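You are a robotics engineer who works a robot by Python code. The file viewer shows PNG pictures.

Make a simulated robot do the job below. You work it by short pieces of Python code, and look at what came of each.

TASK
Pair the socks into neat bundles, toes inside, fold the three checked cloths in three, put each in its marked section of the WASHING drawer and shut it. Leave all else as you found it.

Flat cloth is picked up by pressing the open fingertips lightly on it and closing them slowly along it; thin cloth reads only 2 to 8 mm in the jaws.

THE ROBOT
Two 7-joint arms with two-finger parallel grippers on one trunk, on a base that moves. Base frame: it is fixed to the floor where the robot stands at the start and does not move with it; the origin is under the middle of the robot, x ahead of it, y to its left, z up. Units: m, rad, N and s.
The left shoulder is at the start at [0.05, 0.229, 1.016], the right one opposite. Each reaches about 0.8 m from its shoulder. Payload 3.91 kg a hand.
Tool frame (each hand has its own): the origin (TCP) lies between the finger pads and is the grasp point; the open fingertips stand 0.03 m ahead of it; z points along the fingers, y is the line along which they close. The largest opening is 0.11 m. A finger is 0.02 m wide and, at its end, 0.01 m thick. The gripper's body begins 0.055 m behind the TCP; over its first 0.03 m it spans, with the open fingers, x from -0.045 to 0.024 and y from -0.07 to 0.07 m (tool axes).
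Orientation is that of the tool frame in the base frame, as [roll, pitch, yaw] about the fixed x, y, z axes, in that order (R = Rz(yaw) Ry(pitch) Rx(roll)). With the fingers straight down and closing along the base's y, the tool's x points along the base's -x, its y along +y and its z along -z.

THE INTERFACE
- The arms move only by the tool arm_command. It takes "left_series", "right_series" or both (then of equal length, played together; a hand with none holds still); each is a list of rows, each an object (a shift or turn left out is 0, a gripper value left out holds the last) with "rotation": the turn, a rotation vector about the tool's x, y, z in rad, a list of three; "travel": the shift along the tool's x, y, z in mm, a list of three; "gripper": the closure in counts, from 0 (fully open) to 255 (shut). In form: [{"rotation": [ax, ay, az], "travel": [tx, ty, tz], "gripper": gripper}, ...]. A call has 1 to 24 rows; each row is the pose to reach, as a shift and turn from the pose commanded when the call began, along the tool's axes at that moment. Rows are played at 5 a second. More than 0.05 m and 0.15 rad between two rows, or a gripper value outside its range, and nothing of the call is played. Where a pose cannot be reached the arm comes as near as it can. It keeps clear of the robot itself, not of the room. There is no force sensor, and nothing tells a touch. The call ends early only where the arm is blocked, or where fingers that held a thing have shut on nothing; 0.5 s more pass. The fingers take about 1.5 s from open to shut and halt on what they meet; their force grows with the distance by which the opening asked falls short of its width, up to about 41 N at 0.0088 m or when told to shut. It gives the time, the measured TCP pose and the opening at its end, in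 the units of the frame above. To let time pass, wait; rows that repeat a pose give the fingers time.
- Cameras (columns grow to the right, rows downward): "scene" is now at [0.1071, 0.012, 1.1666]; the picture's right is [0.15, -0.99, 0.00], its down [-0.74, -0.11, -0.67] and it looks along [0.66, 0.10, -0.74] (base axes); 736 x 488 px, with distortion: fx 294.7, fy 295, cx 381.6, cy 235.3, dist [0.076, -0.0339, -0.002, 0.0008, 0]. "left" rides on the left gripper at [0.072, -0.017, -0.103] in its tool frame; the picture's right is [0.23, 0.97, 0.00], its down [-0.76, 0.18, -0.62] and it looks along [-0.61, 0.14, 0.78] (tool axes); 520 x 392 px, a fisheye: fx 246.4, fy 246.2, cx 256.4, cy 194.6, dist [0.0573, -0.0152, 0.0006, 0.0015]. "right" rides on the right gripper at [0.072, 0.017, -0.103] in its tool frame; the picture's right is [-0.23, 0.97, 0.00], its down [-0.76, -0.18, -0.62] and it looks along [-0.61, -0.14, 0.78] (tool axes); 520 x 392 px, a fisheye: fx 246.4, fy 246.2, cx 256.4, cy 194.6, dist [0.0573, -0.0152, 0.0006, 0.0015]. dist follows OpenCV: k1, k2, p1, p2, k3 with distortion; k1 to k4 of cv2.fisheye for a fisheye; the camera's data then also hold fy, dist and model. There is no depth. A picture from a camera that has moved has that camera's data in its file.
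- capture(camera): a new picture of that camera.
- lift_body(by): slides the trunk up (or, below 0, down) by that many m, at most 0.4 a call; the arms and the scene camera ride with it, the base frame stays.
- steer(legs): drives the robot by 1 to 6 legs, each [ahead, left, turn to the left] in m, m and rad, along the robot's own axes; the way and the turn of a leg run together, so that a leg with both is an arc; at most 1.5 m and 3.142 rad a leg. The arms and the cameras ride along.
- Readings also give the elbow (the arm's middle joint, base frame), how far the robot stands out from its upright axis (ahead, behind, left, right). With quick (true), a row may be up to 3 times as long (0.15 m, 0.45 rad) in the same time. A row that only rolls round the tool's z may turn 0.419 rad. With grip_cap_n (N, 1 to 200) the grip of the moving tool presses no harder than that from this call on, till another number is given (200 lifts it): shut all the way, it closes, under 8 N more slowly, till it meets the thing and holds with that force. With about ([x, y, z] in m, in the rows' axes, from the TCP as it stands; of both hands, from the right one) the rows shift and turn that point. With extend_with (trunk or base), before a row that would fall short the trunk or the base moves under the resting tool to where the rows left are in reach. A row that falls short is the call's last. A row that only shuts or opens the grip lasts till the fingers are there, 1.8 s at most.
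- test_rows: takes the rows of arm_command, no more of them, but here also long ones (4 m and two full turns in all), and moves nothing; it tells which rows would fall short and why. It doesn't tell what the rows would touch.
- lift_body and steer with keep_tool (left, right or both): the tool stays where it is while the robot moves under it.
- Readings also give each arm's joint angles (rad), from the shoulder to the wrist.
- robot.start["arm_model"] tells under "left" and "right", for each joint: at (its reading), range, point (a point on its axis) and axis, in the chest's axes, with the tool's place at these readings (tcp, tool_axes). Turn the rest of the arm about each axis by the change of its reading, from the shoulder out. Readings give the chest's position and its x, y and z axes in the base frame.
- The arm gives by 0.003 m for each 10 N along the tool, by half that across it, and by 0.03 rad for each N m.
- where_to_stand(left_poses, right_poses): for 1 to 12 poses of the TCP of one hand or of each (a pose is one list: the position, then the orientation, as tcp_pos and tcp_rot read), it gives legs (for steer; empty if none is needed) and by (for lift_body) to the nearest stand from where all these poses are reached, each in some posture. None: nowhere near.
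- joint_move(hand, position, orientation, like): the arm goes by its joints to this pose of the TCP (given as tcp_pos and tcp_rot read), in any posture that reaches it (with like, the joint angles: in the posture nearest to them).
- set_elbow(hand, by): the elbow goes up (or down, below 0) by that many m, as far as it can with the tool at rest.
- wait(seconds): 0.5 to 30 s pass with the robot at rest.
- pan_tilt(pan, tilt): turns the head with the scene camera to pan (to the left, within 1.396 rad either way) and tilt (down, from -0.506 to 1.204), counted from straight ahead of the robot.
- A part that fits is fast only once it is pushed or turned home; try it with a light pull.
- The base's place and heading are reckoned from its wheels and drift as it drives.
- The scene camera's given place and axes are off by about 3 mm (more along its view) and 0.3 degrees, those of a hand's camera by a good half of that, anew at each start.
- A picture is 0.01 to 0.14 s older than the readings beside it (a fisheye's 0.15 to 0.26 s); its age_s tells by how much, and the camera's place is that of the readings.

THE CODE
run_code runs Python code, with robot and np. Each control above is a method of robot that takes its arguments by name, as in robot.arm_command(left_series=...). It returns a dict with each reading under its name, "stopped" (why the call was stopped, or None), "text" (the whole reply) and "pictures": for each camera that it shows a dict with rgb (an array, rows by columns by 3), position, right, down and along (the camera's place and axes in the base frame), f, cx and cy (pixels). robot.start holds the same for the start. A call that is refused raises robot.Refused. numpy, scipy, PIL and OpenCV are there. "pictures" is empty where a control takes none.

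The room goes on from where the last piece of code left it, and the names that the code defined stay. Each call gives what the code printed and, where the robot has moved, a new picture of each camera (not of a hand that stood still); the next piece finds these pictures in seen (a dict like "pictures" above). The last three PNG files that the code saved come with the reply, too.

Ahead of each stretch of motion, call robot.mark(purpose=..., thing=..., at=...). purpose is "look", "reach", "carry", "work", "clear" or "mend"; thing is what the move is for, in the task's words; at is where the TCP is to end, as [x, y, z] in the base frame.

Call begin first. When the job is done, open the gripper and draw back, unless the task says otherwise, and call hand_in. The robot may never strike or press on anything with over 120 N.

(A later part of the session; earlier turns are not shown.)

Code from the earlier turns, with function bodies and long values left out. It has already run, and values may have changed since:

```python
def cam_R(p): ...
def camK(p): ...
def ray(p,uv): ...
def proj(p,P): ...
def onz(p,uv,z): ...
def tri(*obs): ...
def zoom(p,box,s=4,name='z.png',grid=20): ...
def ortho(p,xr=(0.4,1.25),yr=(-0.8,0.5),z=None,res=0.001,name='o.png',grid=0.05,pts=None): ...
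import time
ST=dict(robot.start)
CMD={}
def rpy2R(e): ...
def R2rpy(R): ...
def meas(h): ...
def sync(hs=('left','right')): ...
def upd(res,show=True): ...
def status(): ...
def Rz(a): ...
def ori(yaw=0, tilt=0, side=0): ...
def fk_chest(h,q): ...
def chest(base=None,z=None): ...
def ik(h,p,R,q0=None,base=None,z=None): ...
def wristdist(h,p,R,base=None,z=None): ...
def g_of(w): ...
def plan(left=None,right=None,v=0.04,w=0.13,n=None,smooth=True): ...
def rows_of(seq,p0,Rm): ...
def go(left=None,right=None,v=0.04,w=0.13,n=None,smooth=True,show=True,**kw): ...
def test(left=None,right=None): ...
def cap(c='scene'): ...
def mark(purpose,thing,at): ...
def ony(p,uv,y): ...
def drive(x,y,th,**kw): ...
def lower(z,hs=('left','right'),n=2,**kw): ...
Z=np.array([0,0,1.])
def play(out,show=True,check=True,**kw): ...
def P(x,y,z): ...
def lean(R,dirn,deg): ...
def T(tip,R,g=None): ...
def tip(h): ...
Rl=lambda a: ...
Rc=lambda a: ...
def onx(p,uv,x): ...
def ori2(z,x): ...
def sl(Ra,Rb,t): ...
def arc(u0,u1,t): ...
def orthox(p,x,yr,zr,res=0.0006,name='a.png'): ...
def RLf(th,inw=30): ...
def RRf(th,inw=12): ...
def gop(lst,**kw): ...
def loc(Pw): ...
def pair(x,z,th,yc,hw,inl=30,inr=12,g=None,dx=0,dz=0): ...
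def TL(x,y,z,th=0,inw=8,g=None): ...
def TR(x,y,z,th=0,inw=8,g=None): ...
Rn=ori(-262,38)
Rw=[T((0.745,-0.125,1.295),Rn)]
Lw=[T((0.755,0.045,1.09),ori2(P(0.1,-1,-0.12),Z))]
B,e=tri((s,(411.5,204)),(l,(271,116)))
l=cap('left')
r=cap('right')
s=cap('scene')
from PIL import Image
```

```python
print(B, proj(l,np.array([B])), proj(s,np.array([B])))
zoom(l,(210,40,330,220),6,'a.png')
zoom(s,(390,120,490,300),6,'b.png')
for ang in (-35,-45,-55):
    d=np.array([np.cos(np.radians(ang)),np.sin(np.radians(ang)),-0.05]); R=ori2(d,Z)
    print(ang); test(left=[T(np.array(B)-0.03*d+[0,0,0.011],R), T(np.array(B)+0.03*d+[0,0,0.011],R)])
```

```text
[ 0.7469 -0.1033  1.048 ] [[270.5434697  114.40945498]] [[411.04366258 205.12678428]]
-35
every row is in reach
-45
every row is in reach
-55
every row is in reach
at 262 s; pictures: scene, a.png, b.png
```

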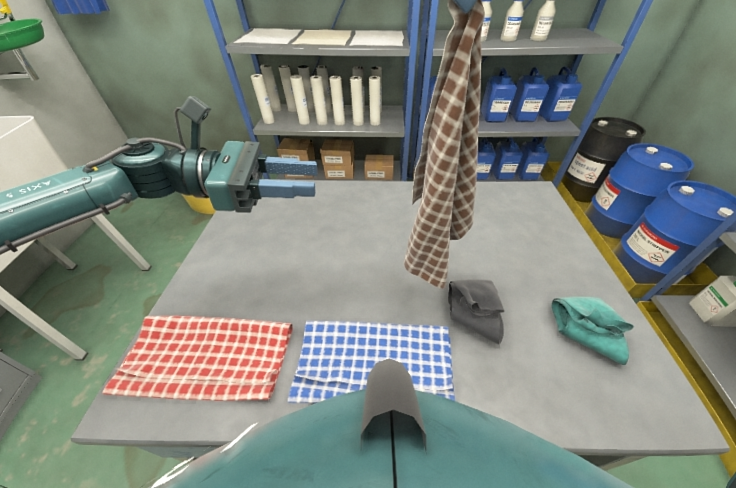

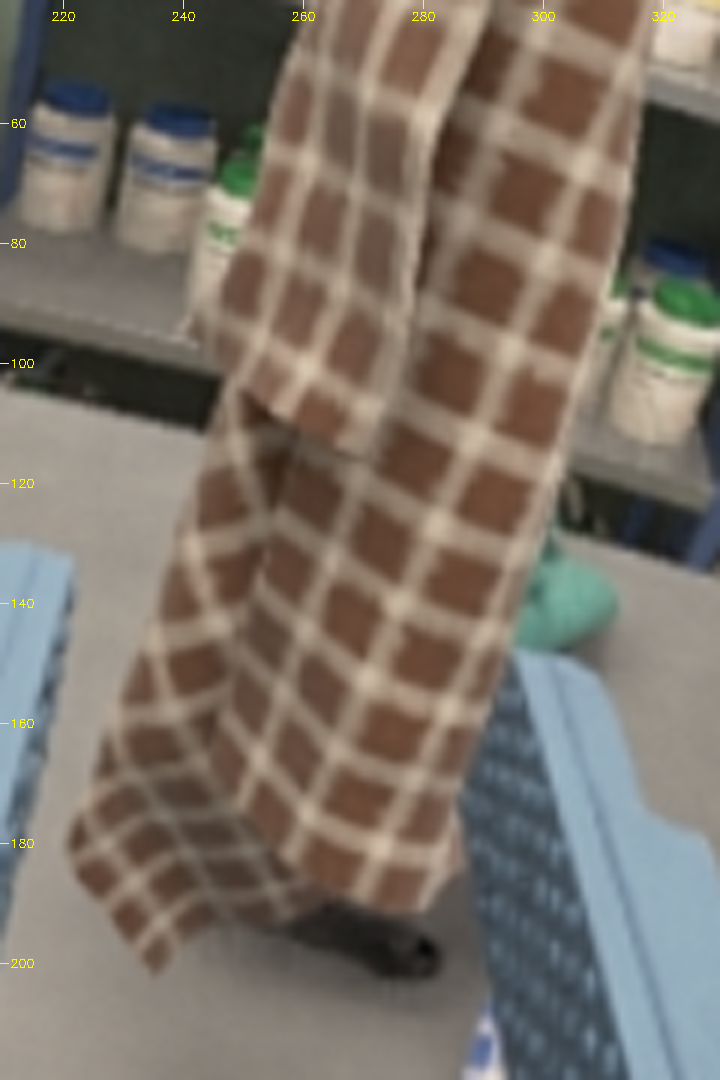

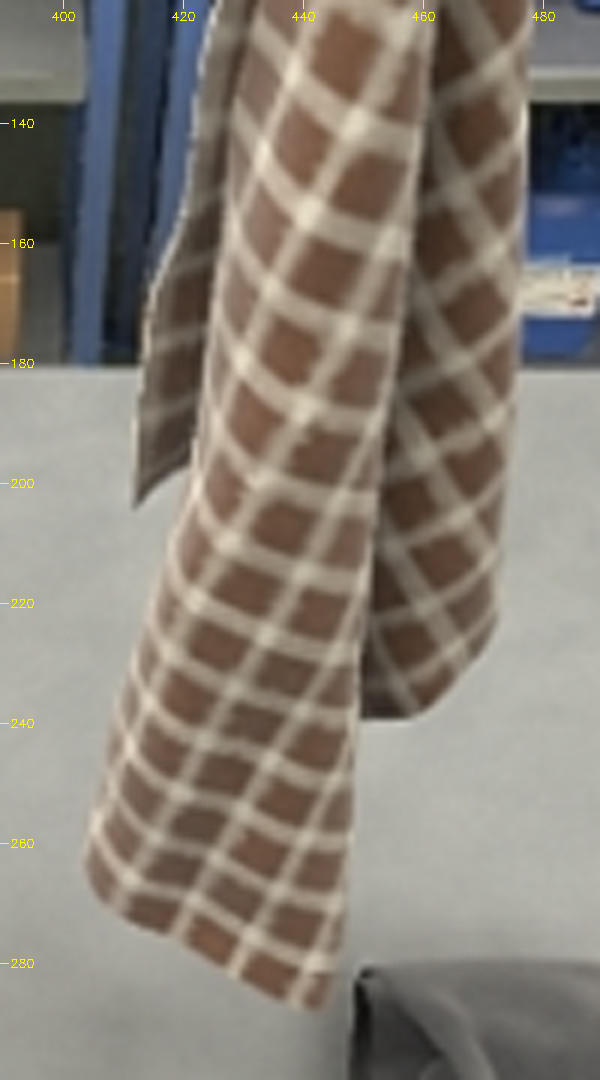

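```python
B=np.array(B,float)
ang=-42; dB=np.array([np.cos(np.radians(ang)),np.sin(np.radians(ang)),0]); nl=np.array([-dB[1],dB[0],0])
RB=ori2(dB+[0,0,-0.05],Z)
gB=B+nl*(0.0216-0.007)+[0,0,0.012]
mark('reach','brown checked cloth',gB-0.05*dB)
go(left=[T(gB-0.075*dB+0.02*nl+[0,0,0.015],sl(CMD['left'][1],RB,0.7)),T(gB-0.018*dB,RB)],v=0.03)
l=cap('left'); s=cap('scene')
zoom(l,(180,40,360,220),5,'a.png'); zoom(s,(340,120,490,300),5,'b.png')
print(proj(l,np.array([B])))
```

```text
t 263.8 stopped None base [0.2731, -0.0559, 0.003] chest z 1.1876
  left [0.7207, -0.0601, 1.0611] [-3.016, -1.522, -0.857] open 0.0432 err mm [-0.3  0.3 -0.4] elbow [0.534, 0.3642, 1.0678] q [ 1.05  0.73 -1.47  2.24 -0.35 -0.75 -1.68]
  right [0.7469, -0.1436, 1.32] [-3.14, 0.667, -1.428] open 0.002 err mm [-0.7 -0.3  1.4] elbow [0.521, -0.417, 1.3859] q [ 2.38  0.49 -2.02  1.2  -0.33  1.48  2.1 ]
[[274.0205908  157.21146087]]
at 264 s; pictures: scene, left, a.png, b.png
```

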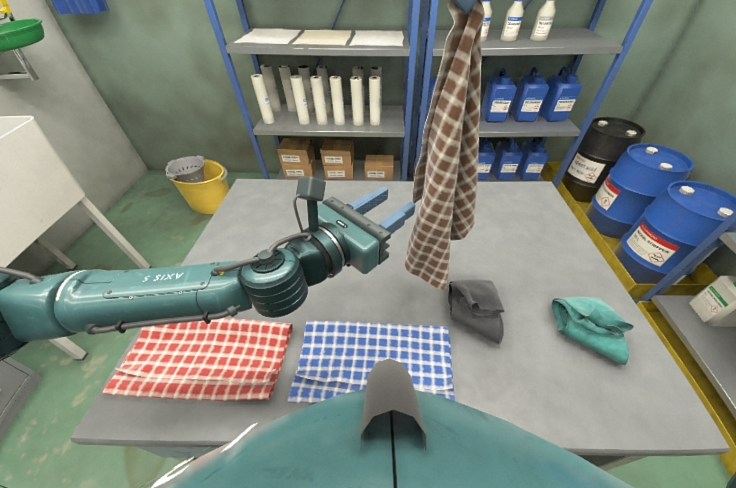

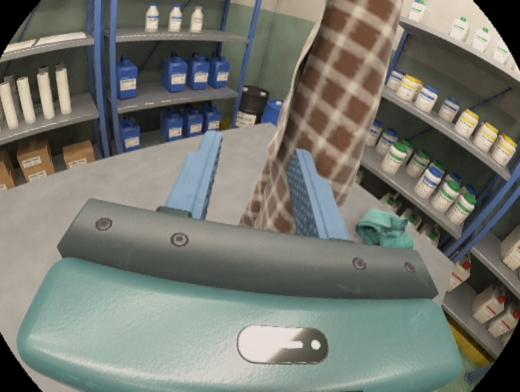

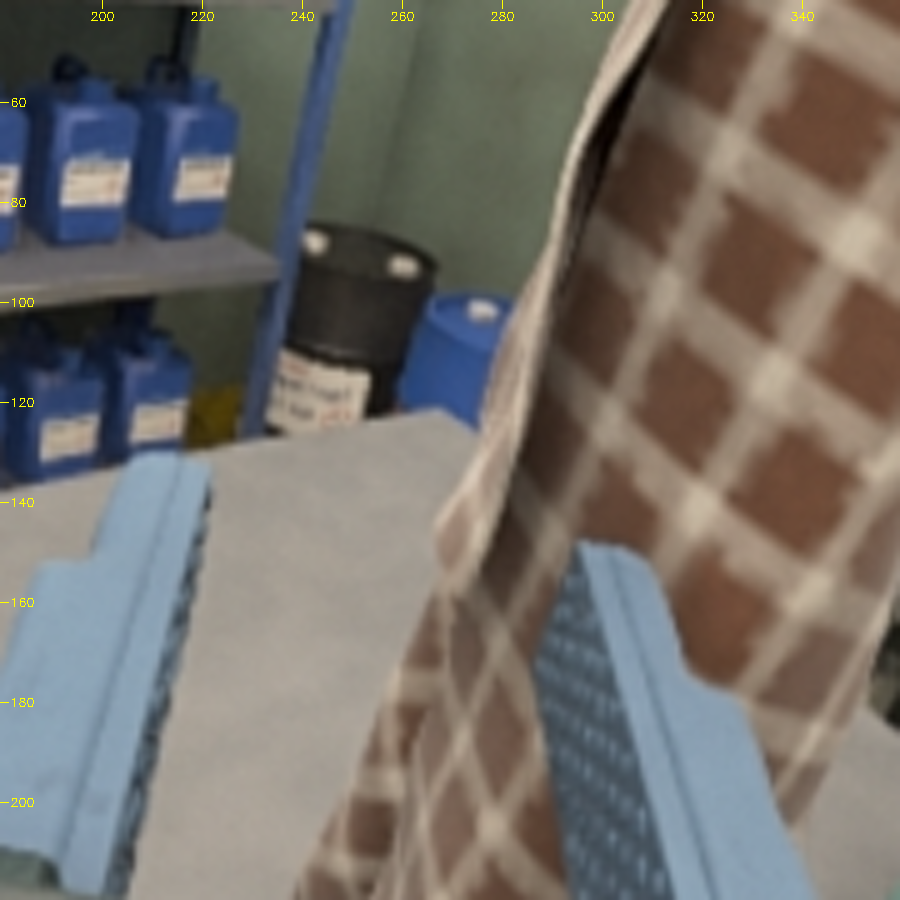

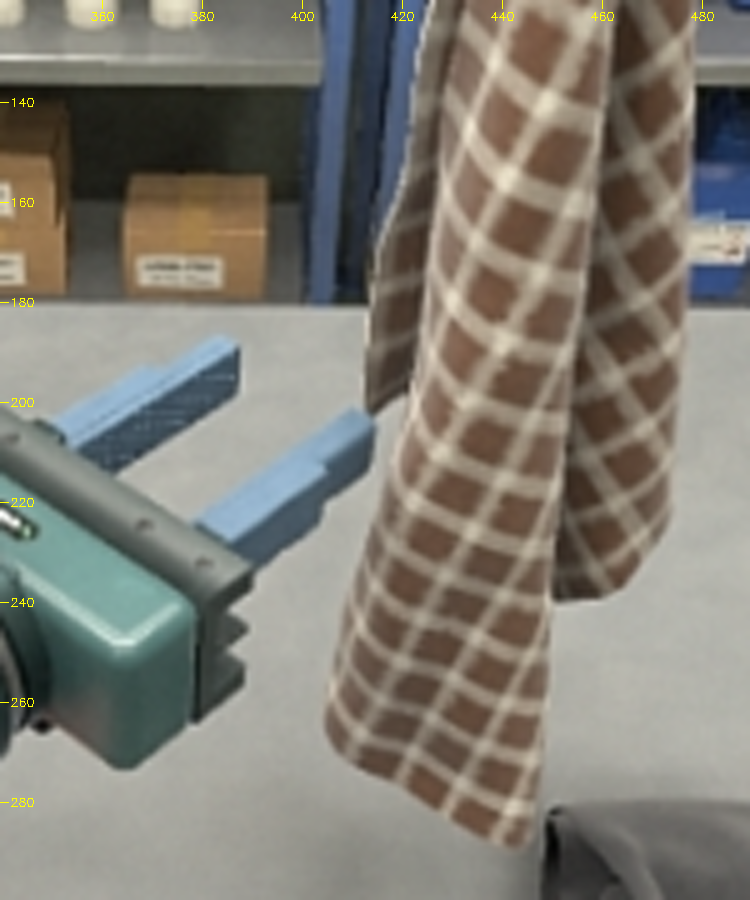

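```python
g2=gB+0.003*nl+0.024*dB
mark('reach','brown checked cloth',g2-0.03*dB)
go(left=[T(g2,RB)],v=0.015)
l=cap('left'); s=cap('scene')
zoom(l,(180,40,360,220),5,'a.png'); zoom(s,(340,120,490,300),5,'b.png')
```

```text
t 264.9 stopped None base [0.2731, -0.0559, 0.003] chest z 1.1876
  left [0.7535, -0.0861, 1.0617] [-3.014, -1.522, -0.862] open 0.0432 err mm [-0.7  0.1  0.2] elbow [0.5561, 0.3359, 1.0691] q [ 1.09  0.62 -1.47  2.09 -0.31 -0.71 -1.69]
  right [0.7468, -0.1436, 1.32] [-3.141, 0.668, -1.428] open 0.002 err mm [-0.8 -0.3  1.4] elbow [0.521, -0.417, 1.3859] q [ 2.38  0.49 -2.02  1.21 -0.33  1.48  2.1 ]
at 265 s; pictures: scene, left, a.png, b.png
```

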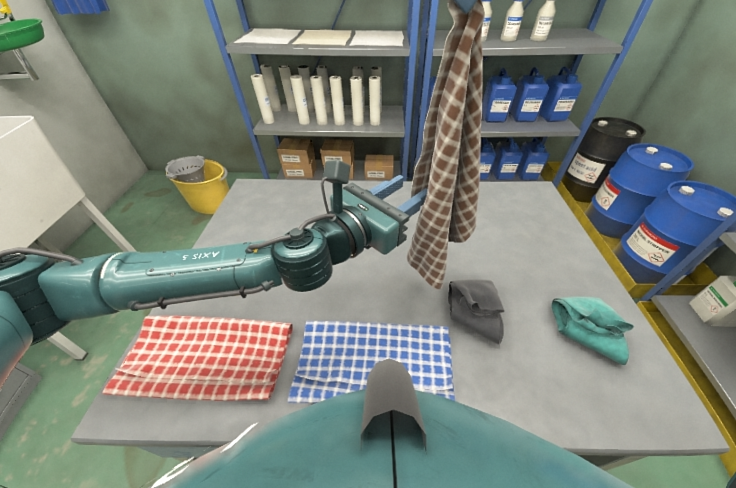

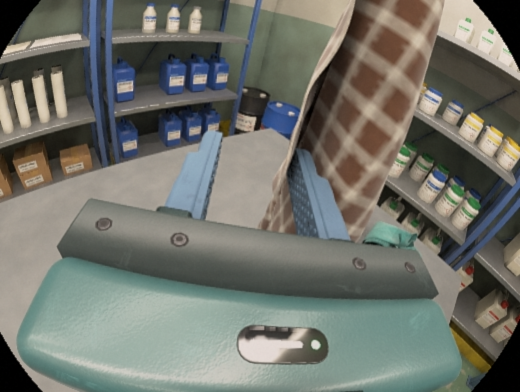

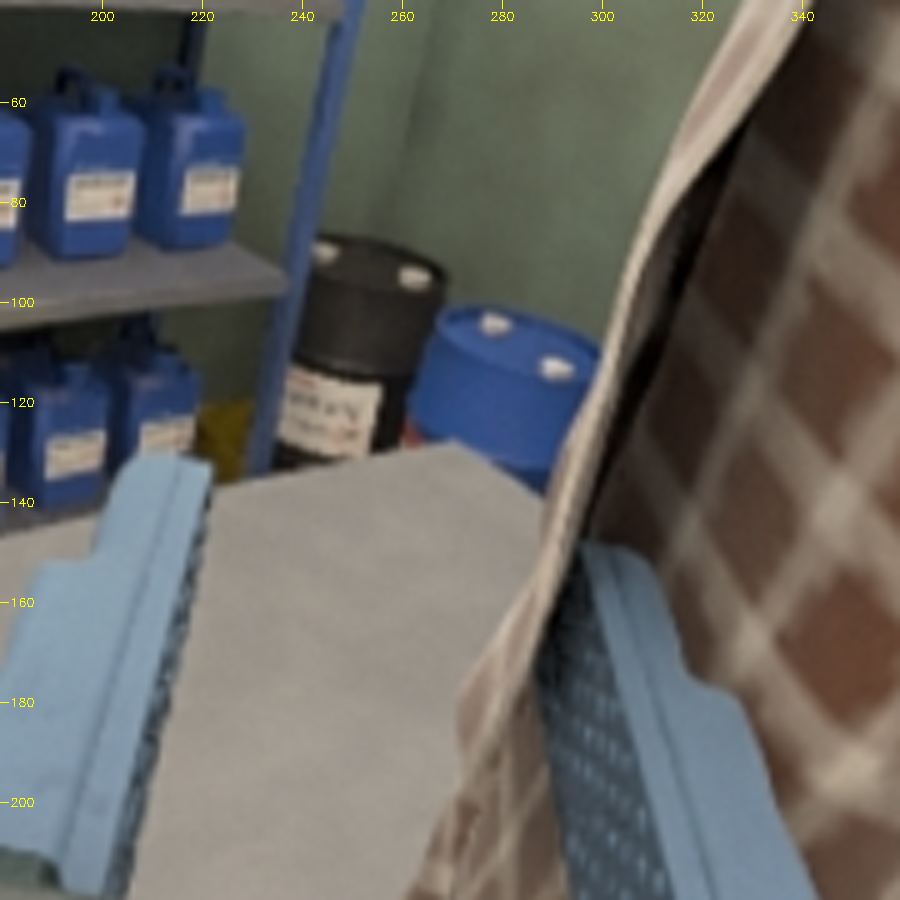

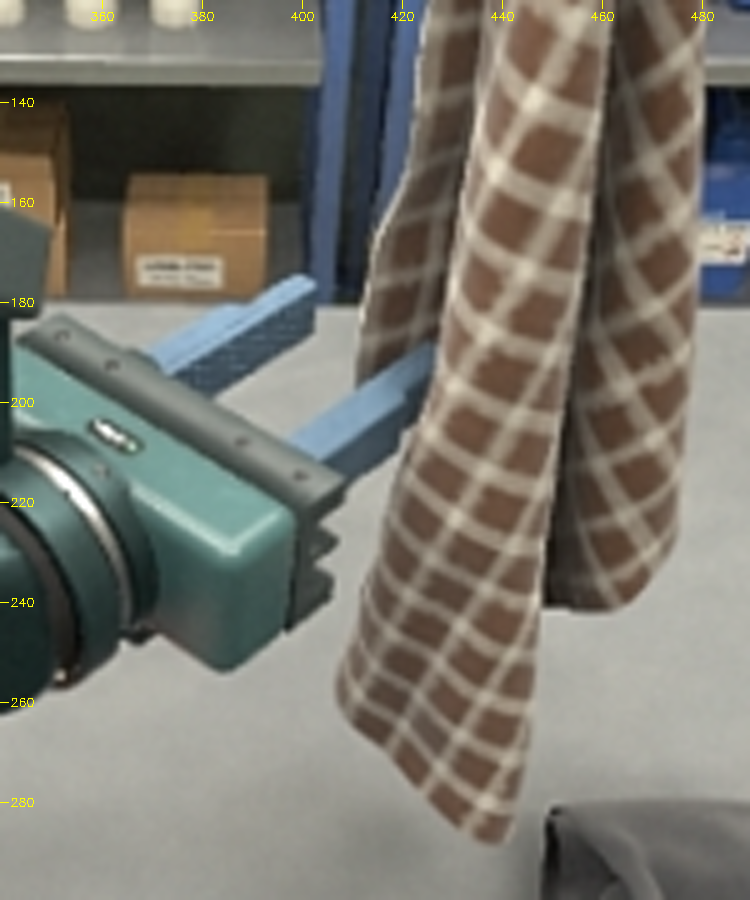

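```python
g3=g2-0.012*nl+0.002*dB
mark('work','brown checked cloth',g3-0.03*dB)
go(left=[T(g3,RB,255)],n=[4])
l=cap('left'); s=cap('scene')
zoom(l,(180,40,360,220),5,'a.png'); zoom(s,(340,120,490,300),5,'b.png')
print(tip('left'),tip('right'),np.linalg.norm(tip('left')-tip('right')))
```

```text
t 266.0 stopped None base [0.2731, -0.0559, 0.001] chest z 1.1876
  left [0.7471, -0.0963, 1.062] [3.14, -1.526, -0.731] open 0.002 err mm [-0.6  0.2  0.5] elbow [0.5601, 0.3281, 1.064] q [ 1.09  0.59 -1.47  2.1  -0.31 -0.75 -1.69]
  right [0.7469, -0.1437, 1.3199] [-3.141, 0.668, -1.428] open 0.002 err mm [-0.7 -0.4  1.3] elbow [0.521, -0.417, 1.3859] q [ 2.38  0.49 -2.02  1.21 -0.33  1.48  2.1 ]
[ 0.7699689  -0.11653578  1.06      ] [ 0.745 -0.125  1.295] 0.23647428771481505
at 266 s; pictures: scene, left, a.png, b.png
```

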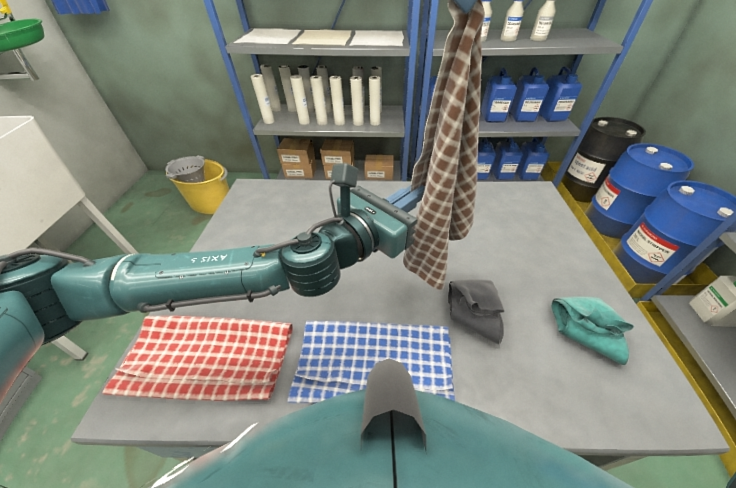

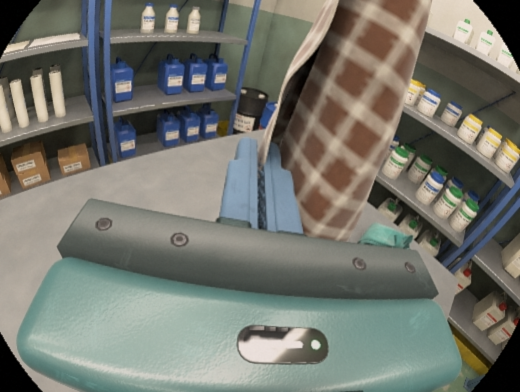

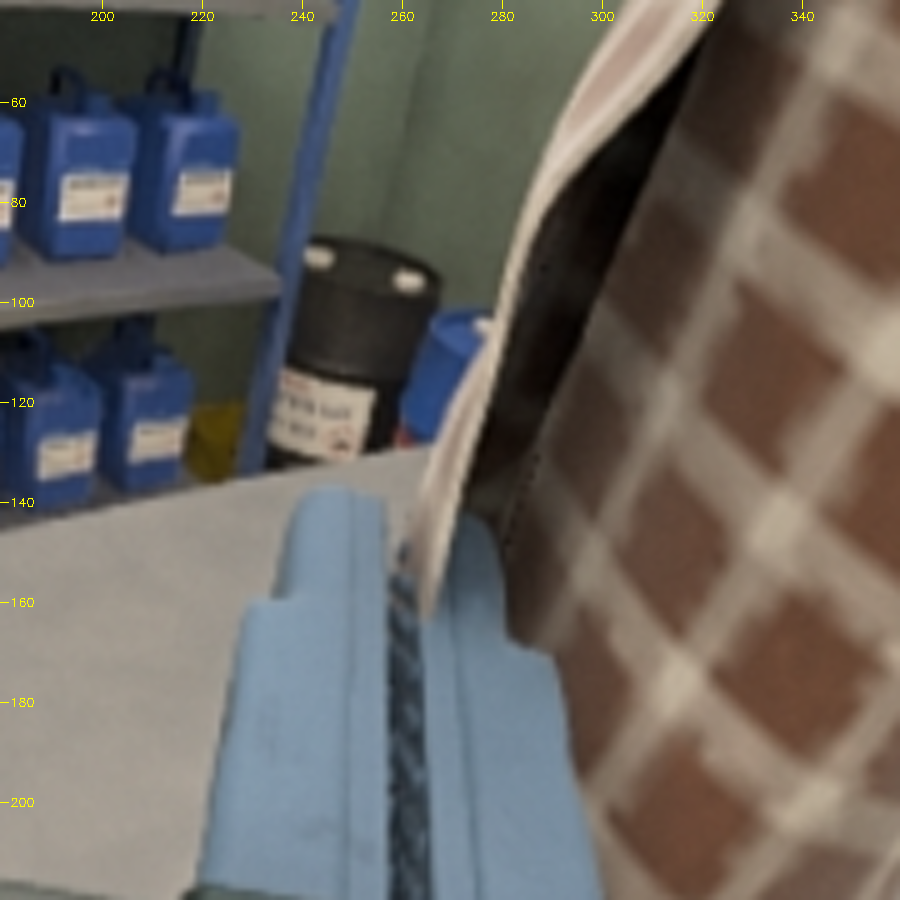

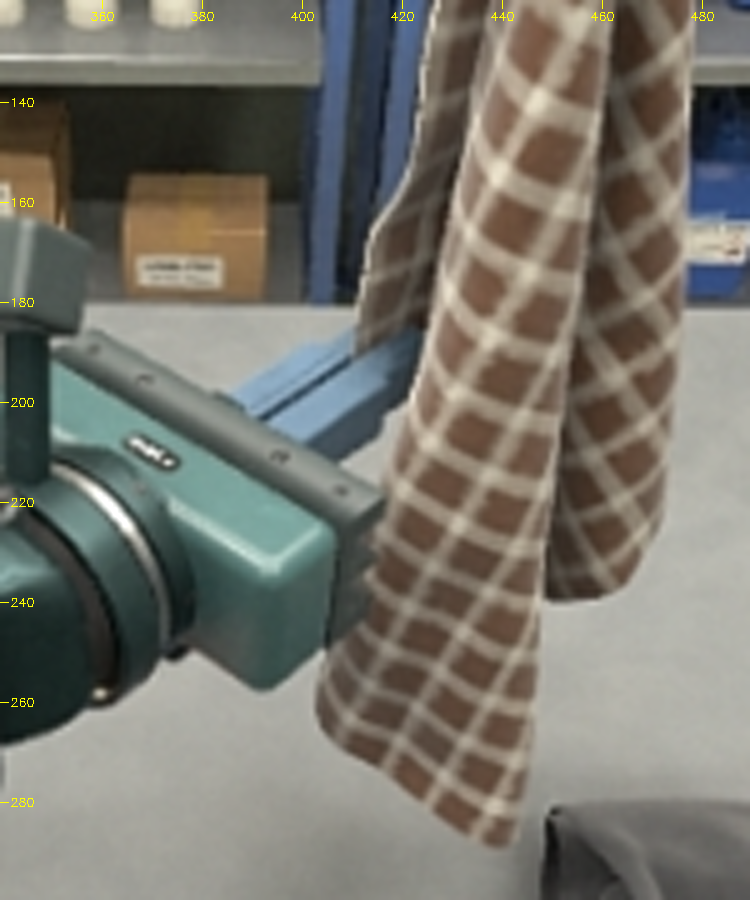

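```python
r=cap('right')
zoom(r,(170,0,340,200),5,'a.png'); zoom(s,(410,0,510,120),8,'b.png')
print(CMD['right'][1].round(2))
```

```text
[[ 0.11 -0.99 -0.09]
 [-0.78 -0.14  0.61]
 [-0.62  0.   -0.79]]
at 267 s; pictures: a.png, b.png
```

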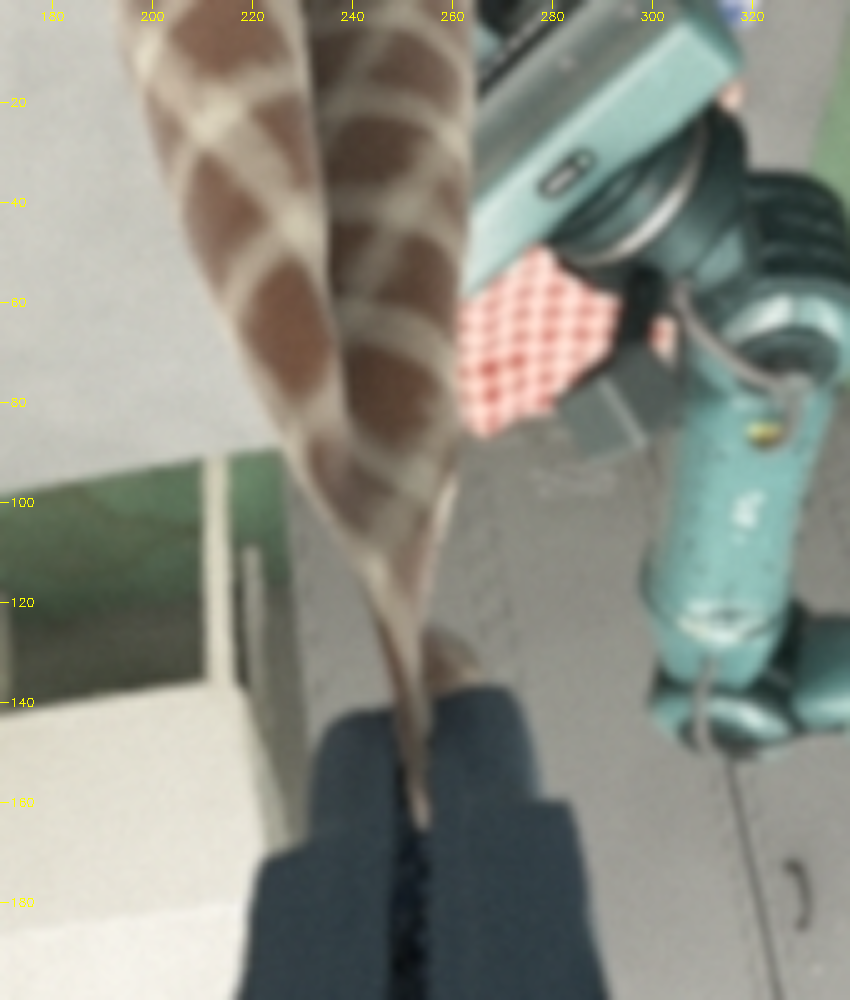

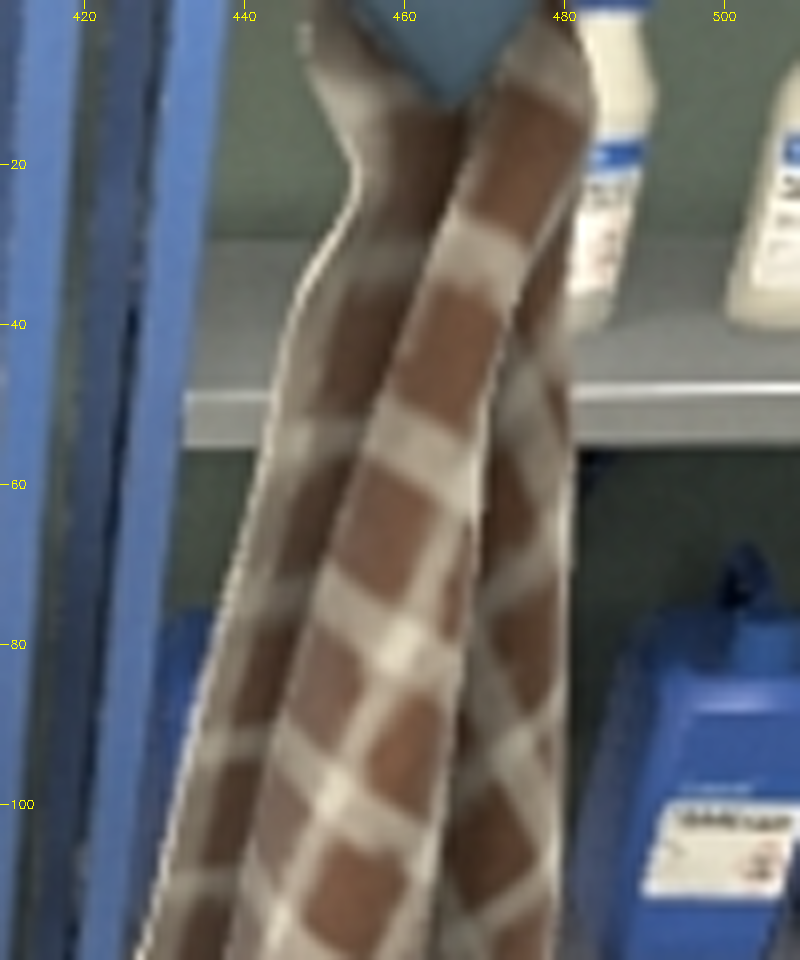

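```python
def RR2(th,inw=38): return lean(lean(ori(-270),(0,1),inw),(1,0),th)
def pair2(x,z,th,yc,hw,inl=20,inr=40,g=None,dx=0,dz=0):
    return T((x+dx,yc+hw,z+dz),RLf(th,inl),g),T((x-dx,yc-hw,z-dz),RR2(th,inr),g)
print(RR2(0).round(2)); print(ST['chest'] if 'chest' in ST else ST.keys())
yc=-0.025; xf=0.945
pl0,pr0=tip('left'),tip('right'); Rl0,Rr0=CMD['left'][1],CMD['right'][1]
u0=(pl0-pr0); L0=np.linalg.norm(u0); u0/=L0; u1=np.array([0,1.,0])
Rl1,Rr1=RLf(22,25),RR2(22,45)
pr1=np.array([0.85,yc-0.108,1.26])
WL=[];WR=[]
for t,L in ((0.25,0.222),(0.5,0.212),(0.75,0.212),(1,0.216)):
    pr=pr0+(pr1-pr0)*t; pl=pr+arc(u0,u1,t)*L
    WL.append(T(pl,sl(Rl0,Rl1,t))); WR.append(T(pr,sl(Rr0,Rr1,t))); print(pl.round(3),pr.round(3))
d=xf-0.769
lay=[pair2(x+d,z,th,yc,0.111,25,inr) for x,z,th,inr in ((0.80,1.21,30,45),(0.77,1.175,27,45),(0.655,1.10,18,45),(0.525,0.99,8,42),(0.452,0.93,3,40),(0.503,0.92,-5,38),(0.555,0.897,-18,35),(0.586,0.866,-30,32),(0.597,0.841,-35,30))]
test(WL+[a for a,b in lay],WR+[b for a,b in lay])
```

```text
[[ 0.   -1.    0.  ]
 [-0.79 -0.    0.62]
 [-0.62 -0.   -0.79]]
dict_keys(['stopped', 'text', 'clock', 'left_tcp_pos', 'left_tcp_rot', 'left_opening', 'left_joint angles', 'left_elbow', 'right_tcp_pos', 'right_tcp_rot', 'right_opening', 'right_joint angles', 'right_elbow', 'trunk travel left (down, up)', 'robot x, y, heading', 'stands out', 'chest position', 'chest axes', 'head pan, tilt', 'pictures', 'arm_model', "left joints allow a turn about the tool's z of", "right joints allow a turn about the tool's z of", 'left hand out of reach, approached as far as the arm can', 'stopped in leg 1'])
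[ 0.793 -0.037  1.085] [ 0.771 -0.127  1.286]
[0.813 0.024 1.131] [ 0.798 -0.129  1.277]
[0.832 0.066 1.19 ] [ 0.824 -0.131  1.269]
[0.85  0.083 1.26 ] [ 0.85  -0.133  1.26 ]
every row is in reach
at 267 s; pictures: scene
```

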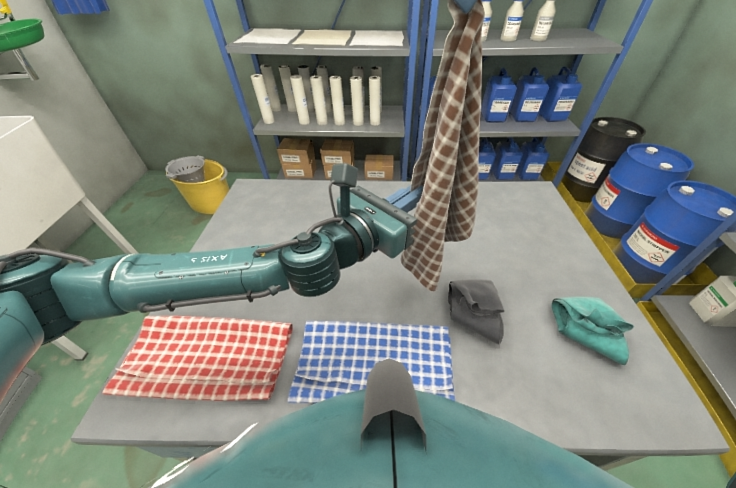

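```python
mark('work','brown checked cloth',WL[-1][0])
go(WL,WR,v=0.03)
s=cap('scene'); orthox(s,0.85,(-0.25,0.2),(0.82,1.32),name='a.png')
```

```text
t 271.4 stopped None base [0.2731, -0.0558, 0.003] chest z 1.1871
  left [0.8393, 0.096, 1.2854] [-2.723, -0.405, -1.747] open 0.002 err mm [-0.5  0.3  0.2] elbow [0.5169, 0.316, 1.3811] q [ 2.39  0.53 -2.12  1.22 -0.71  1.21 -1.13]
  right [0.8412, -0.153, 1.2816] [-2.618, 0.715, -1.208] open 0.002 err mm [-0.9  1.2  1.9] elbow [0.5361, -0.438, 1.352] q [ 2.26  0.57 -2.02  1.25 -0.48  1.03  1.88]
at 271 s; pictures: scene, right, left, a.png
```

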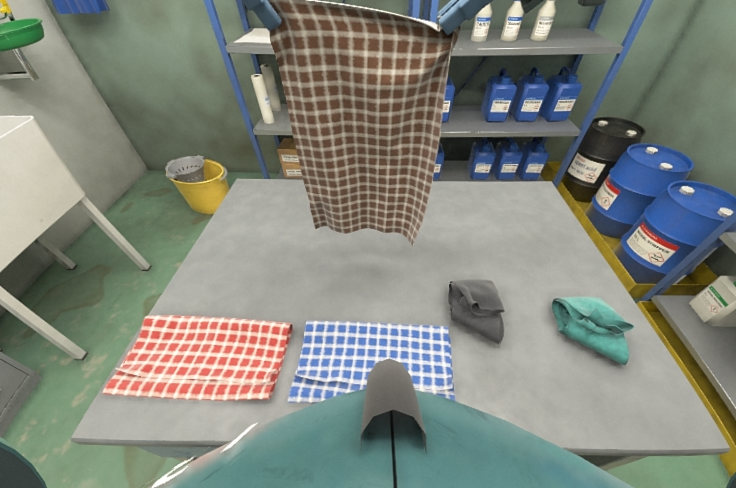

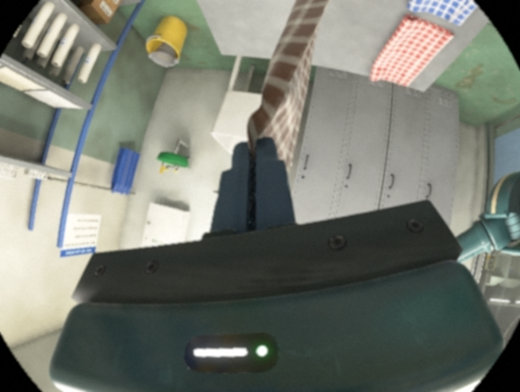

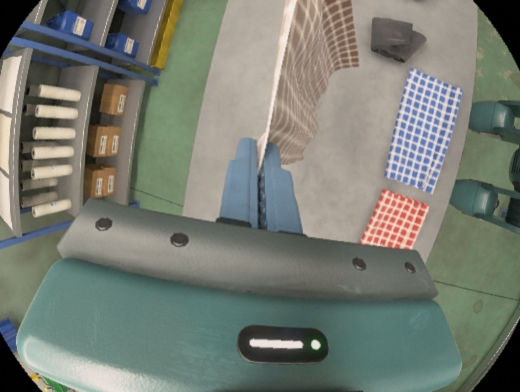

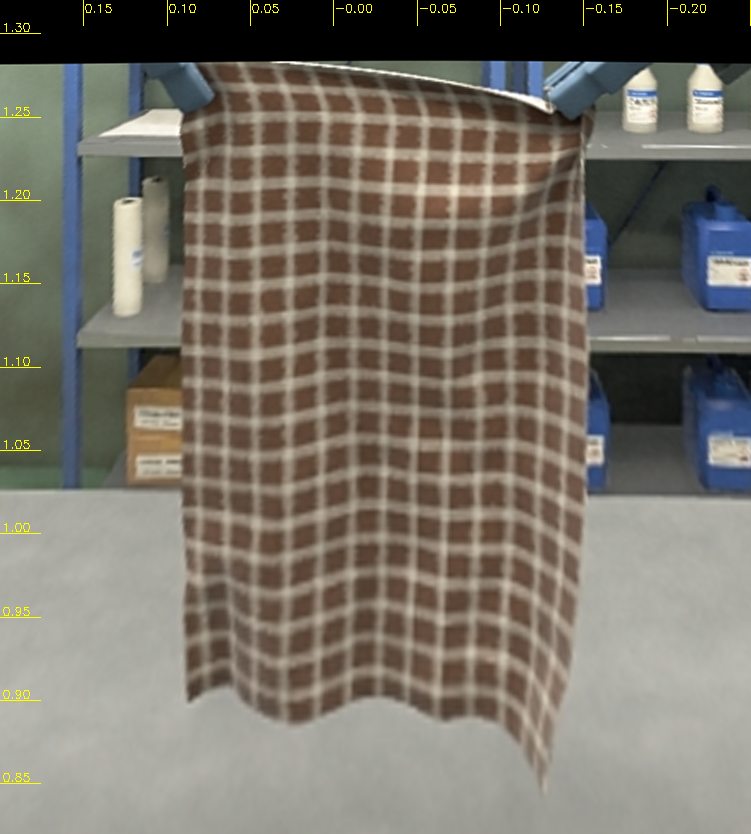

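```python
l=cap('left'); s=cap('scene')
zoom(l,(240,0,400,180),5,'a.png'); zoom(s,(290,190,440,260),6,'b.png'); zoom(s,(390,0,490,70),8,'c.png')
```

```text
at 274 s; pictures: a.png, b.png, c.png
```

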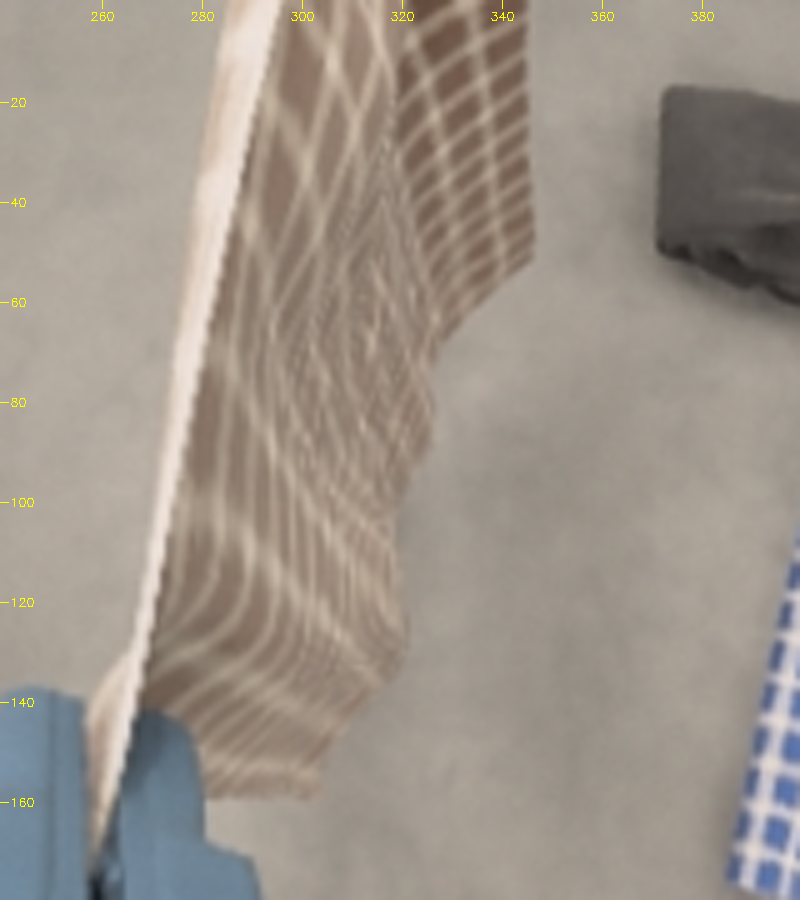

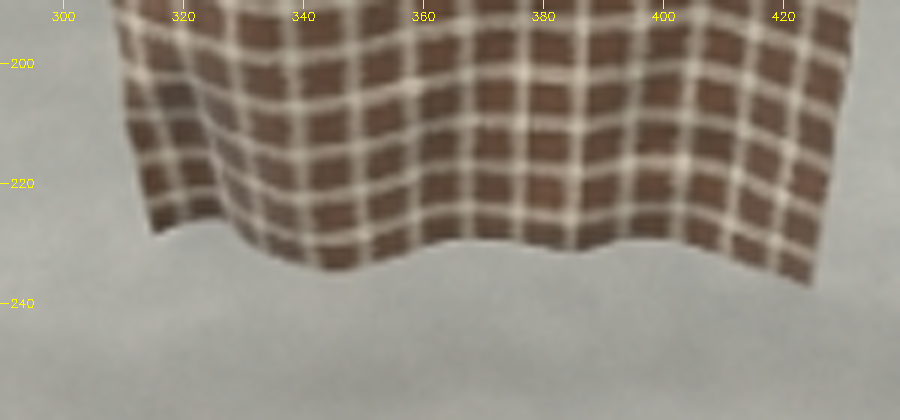

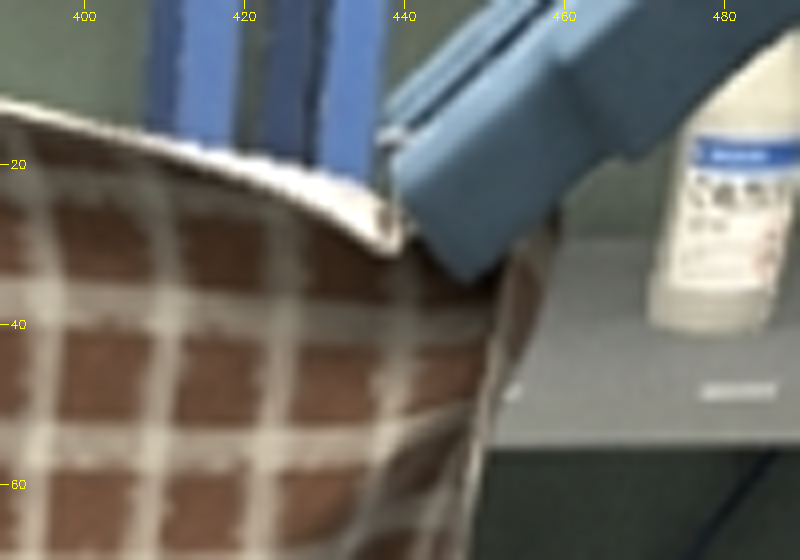

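```python
print(tri((s,(424.7,237.2)),(l,(346.5,51.5))))
print(tri((s,(345,234.5)),(l,(321,128))))
print(tri((s,(325,226)),(l,(303,159))))
ortho(s,(0.5,1.15),(-0.35,0.25),name='o.png');
```

```text
(array([ 0.8098, -0.1441,  0.9116]), [0.0015, 0.0015])
(array([0.8295, 0.022 , 0.9006]), [0.0007, 0.0007])
(array([0.8538, 0.0799, 0.9002]), [0.0127, 0.0127])
at 274 s; pictures: o.png
```

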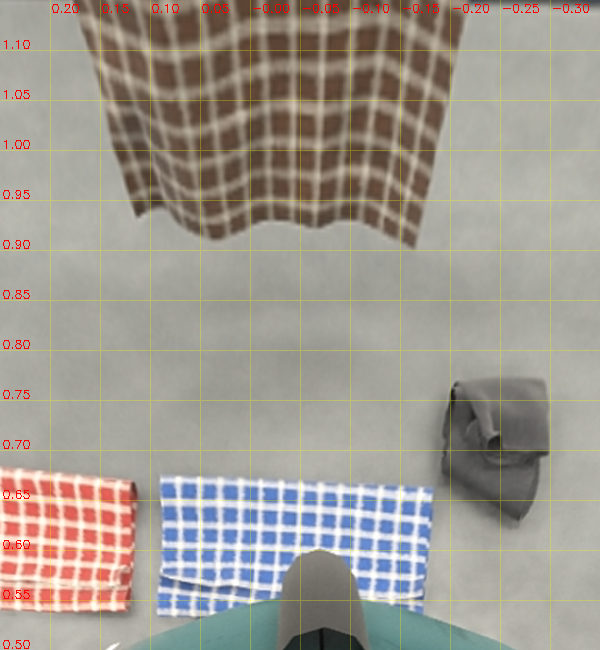

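```python
yc=-0.022
lay=[pair2(x,z,th,yc,0.110,22,inr,dz=-0.002) for x,z,th,inr in ((0.95,1.235,28,55),(0.985,1.20,32,58),(0.955,1.172,28,58),(0.90,1.152,24,58))]
mark('work','brown checked cloth',lay[-1][0][0])
gop(lay,v=0.025)
s=cap('scene'); zoom(s,(280,130,480,290),5,'a.png')
```

```text
t 276.6 stopped None base [0.273, -0.0559, 0.001] chest z 1.1874
  left [0.888, 0.0996, 1.1752] [-2.691, -0.351, -1.731] open 0.002 err mm [-0.7  0.4 -0.2] elbow [0.5499, 0.312, 1.344] q [ 2.21  0.52 -2.2   1.26 -0.82  0.96 -1.16]
  right [0.892, -0.157, 1.169] [-2.431, 0.887, -0.991] open 0.002 err mm [-1.5  0.4  0.5] elbow [0.5771, -0.4459, 1.2611] q [ 1.87  0.6  -1.88  1.14 -0.35  0.91  1.49]
at 277 s; pictures: scene, right, left, a.png
```

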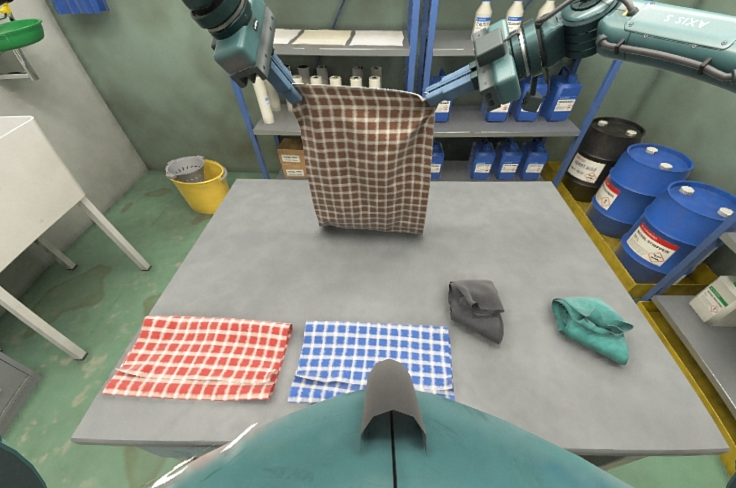

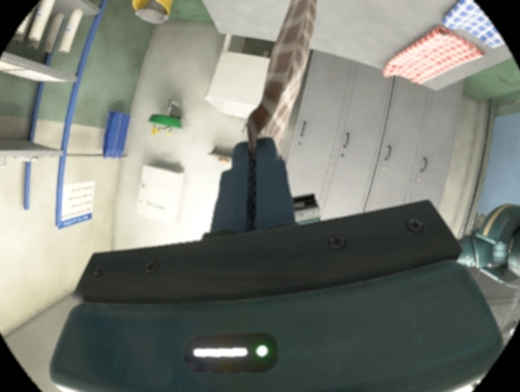

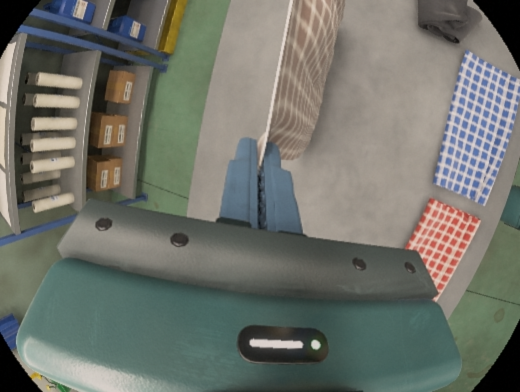

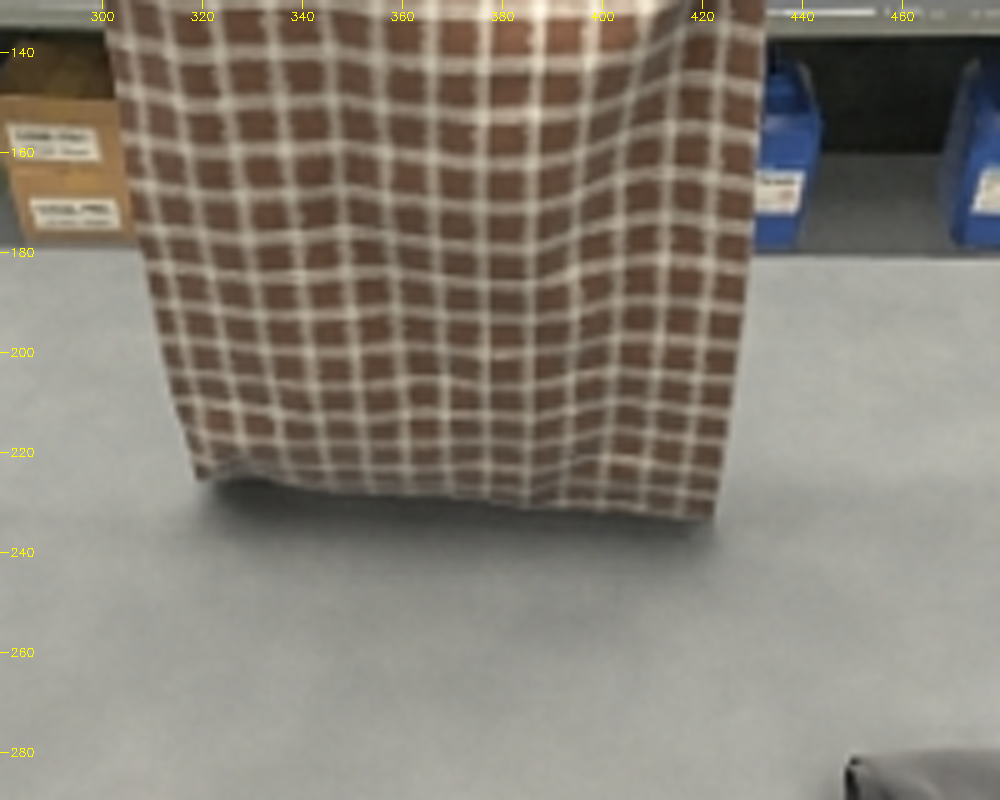

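```python
print(onz(s,(319,225.5),0.822),onz(s,(422.5,233.5),0.822),onz(s,(370,229),0.822))
l=cap('left'); zoom(l,(240,0,400,180),5,'a.png');
```

```text
[[0.94299315 0.10531177 0.822     ]] [[ 0.91348246 -0.15990887  0.822     ]] [[ 0.93001616 -0.02701612  0.822     ]]
at 278 s; pictures: a.png
```

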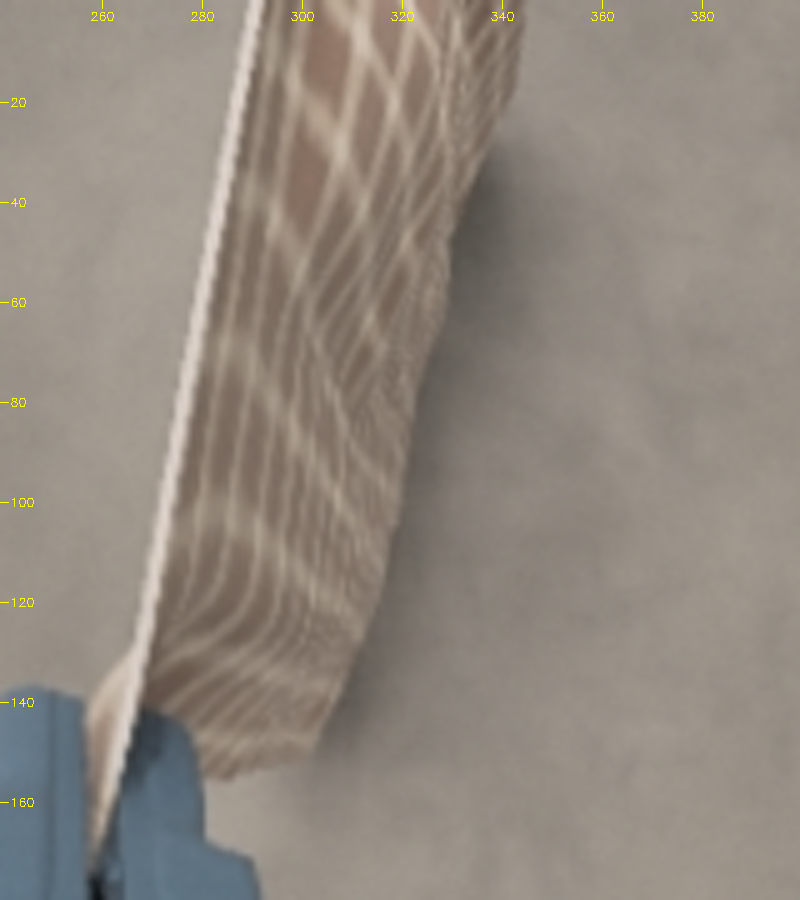

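```python
lay=[pair2(x,z,th,yc,0.110,20,inr,dz=-0.004) for x,z,th,inr in ((0.83,1.115,18,56),(0.70,1.0,8,52),(0.638,0.94,3,48))]
mark('work','brown checked cloth',lay[-1][0][0])
gop(lay,v=0.025)
s=cap('scene'); ortho(s,(0.5,1.1),(-0.35,0.25),res=0.0007,name='o.png');
```

```text
t 281.9 stopped None base [0.2731, -0.0559, 0.003] chest z 1.187
  left [0.6355, 0.0978, 0.9644] [-3.084, -0.349, -1.587] open 0.002 err mm [-1.  -0.5  0.2] elbow [0.503, 0.4161, 1.25] q [ 1.96  0.95 -2.19  2.22 -1.46  0.86 -0.44]
  right [0.6367, -0.1541, 0.9654] [-3.063, 0.841, -1.51] open 0.002 err mm [-0.2  0.2  1.4] elbow [0.5091, -0.5269, 1.2422] q [ 1.93  0.94 -2.35  2.16 -0.81  0.36  2.  ]
at 282 s; pictures: scene, right, left, o.png
```

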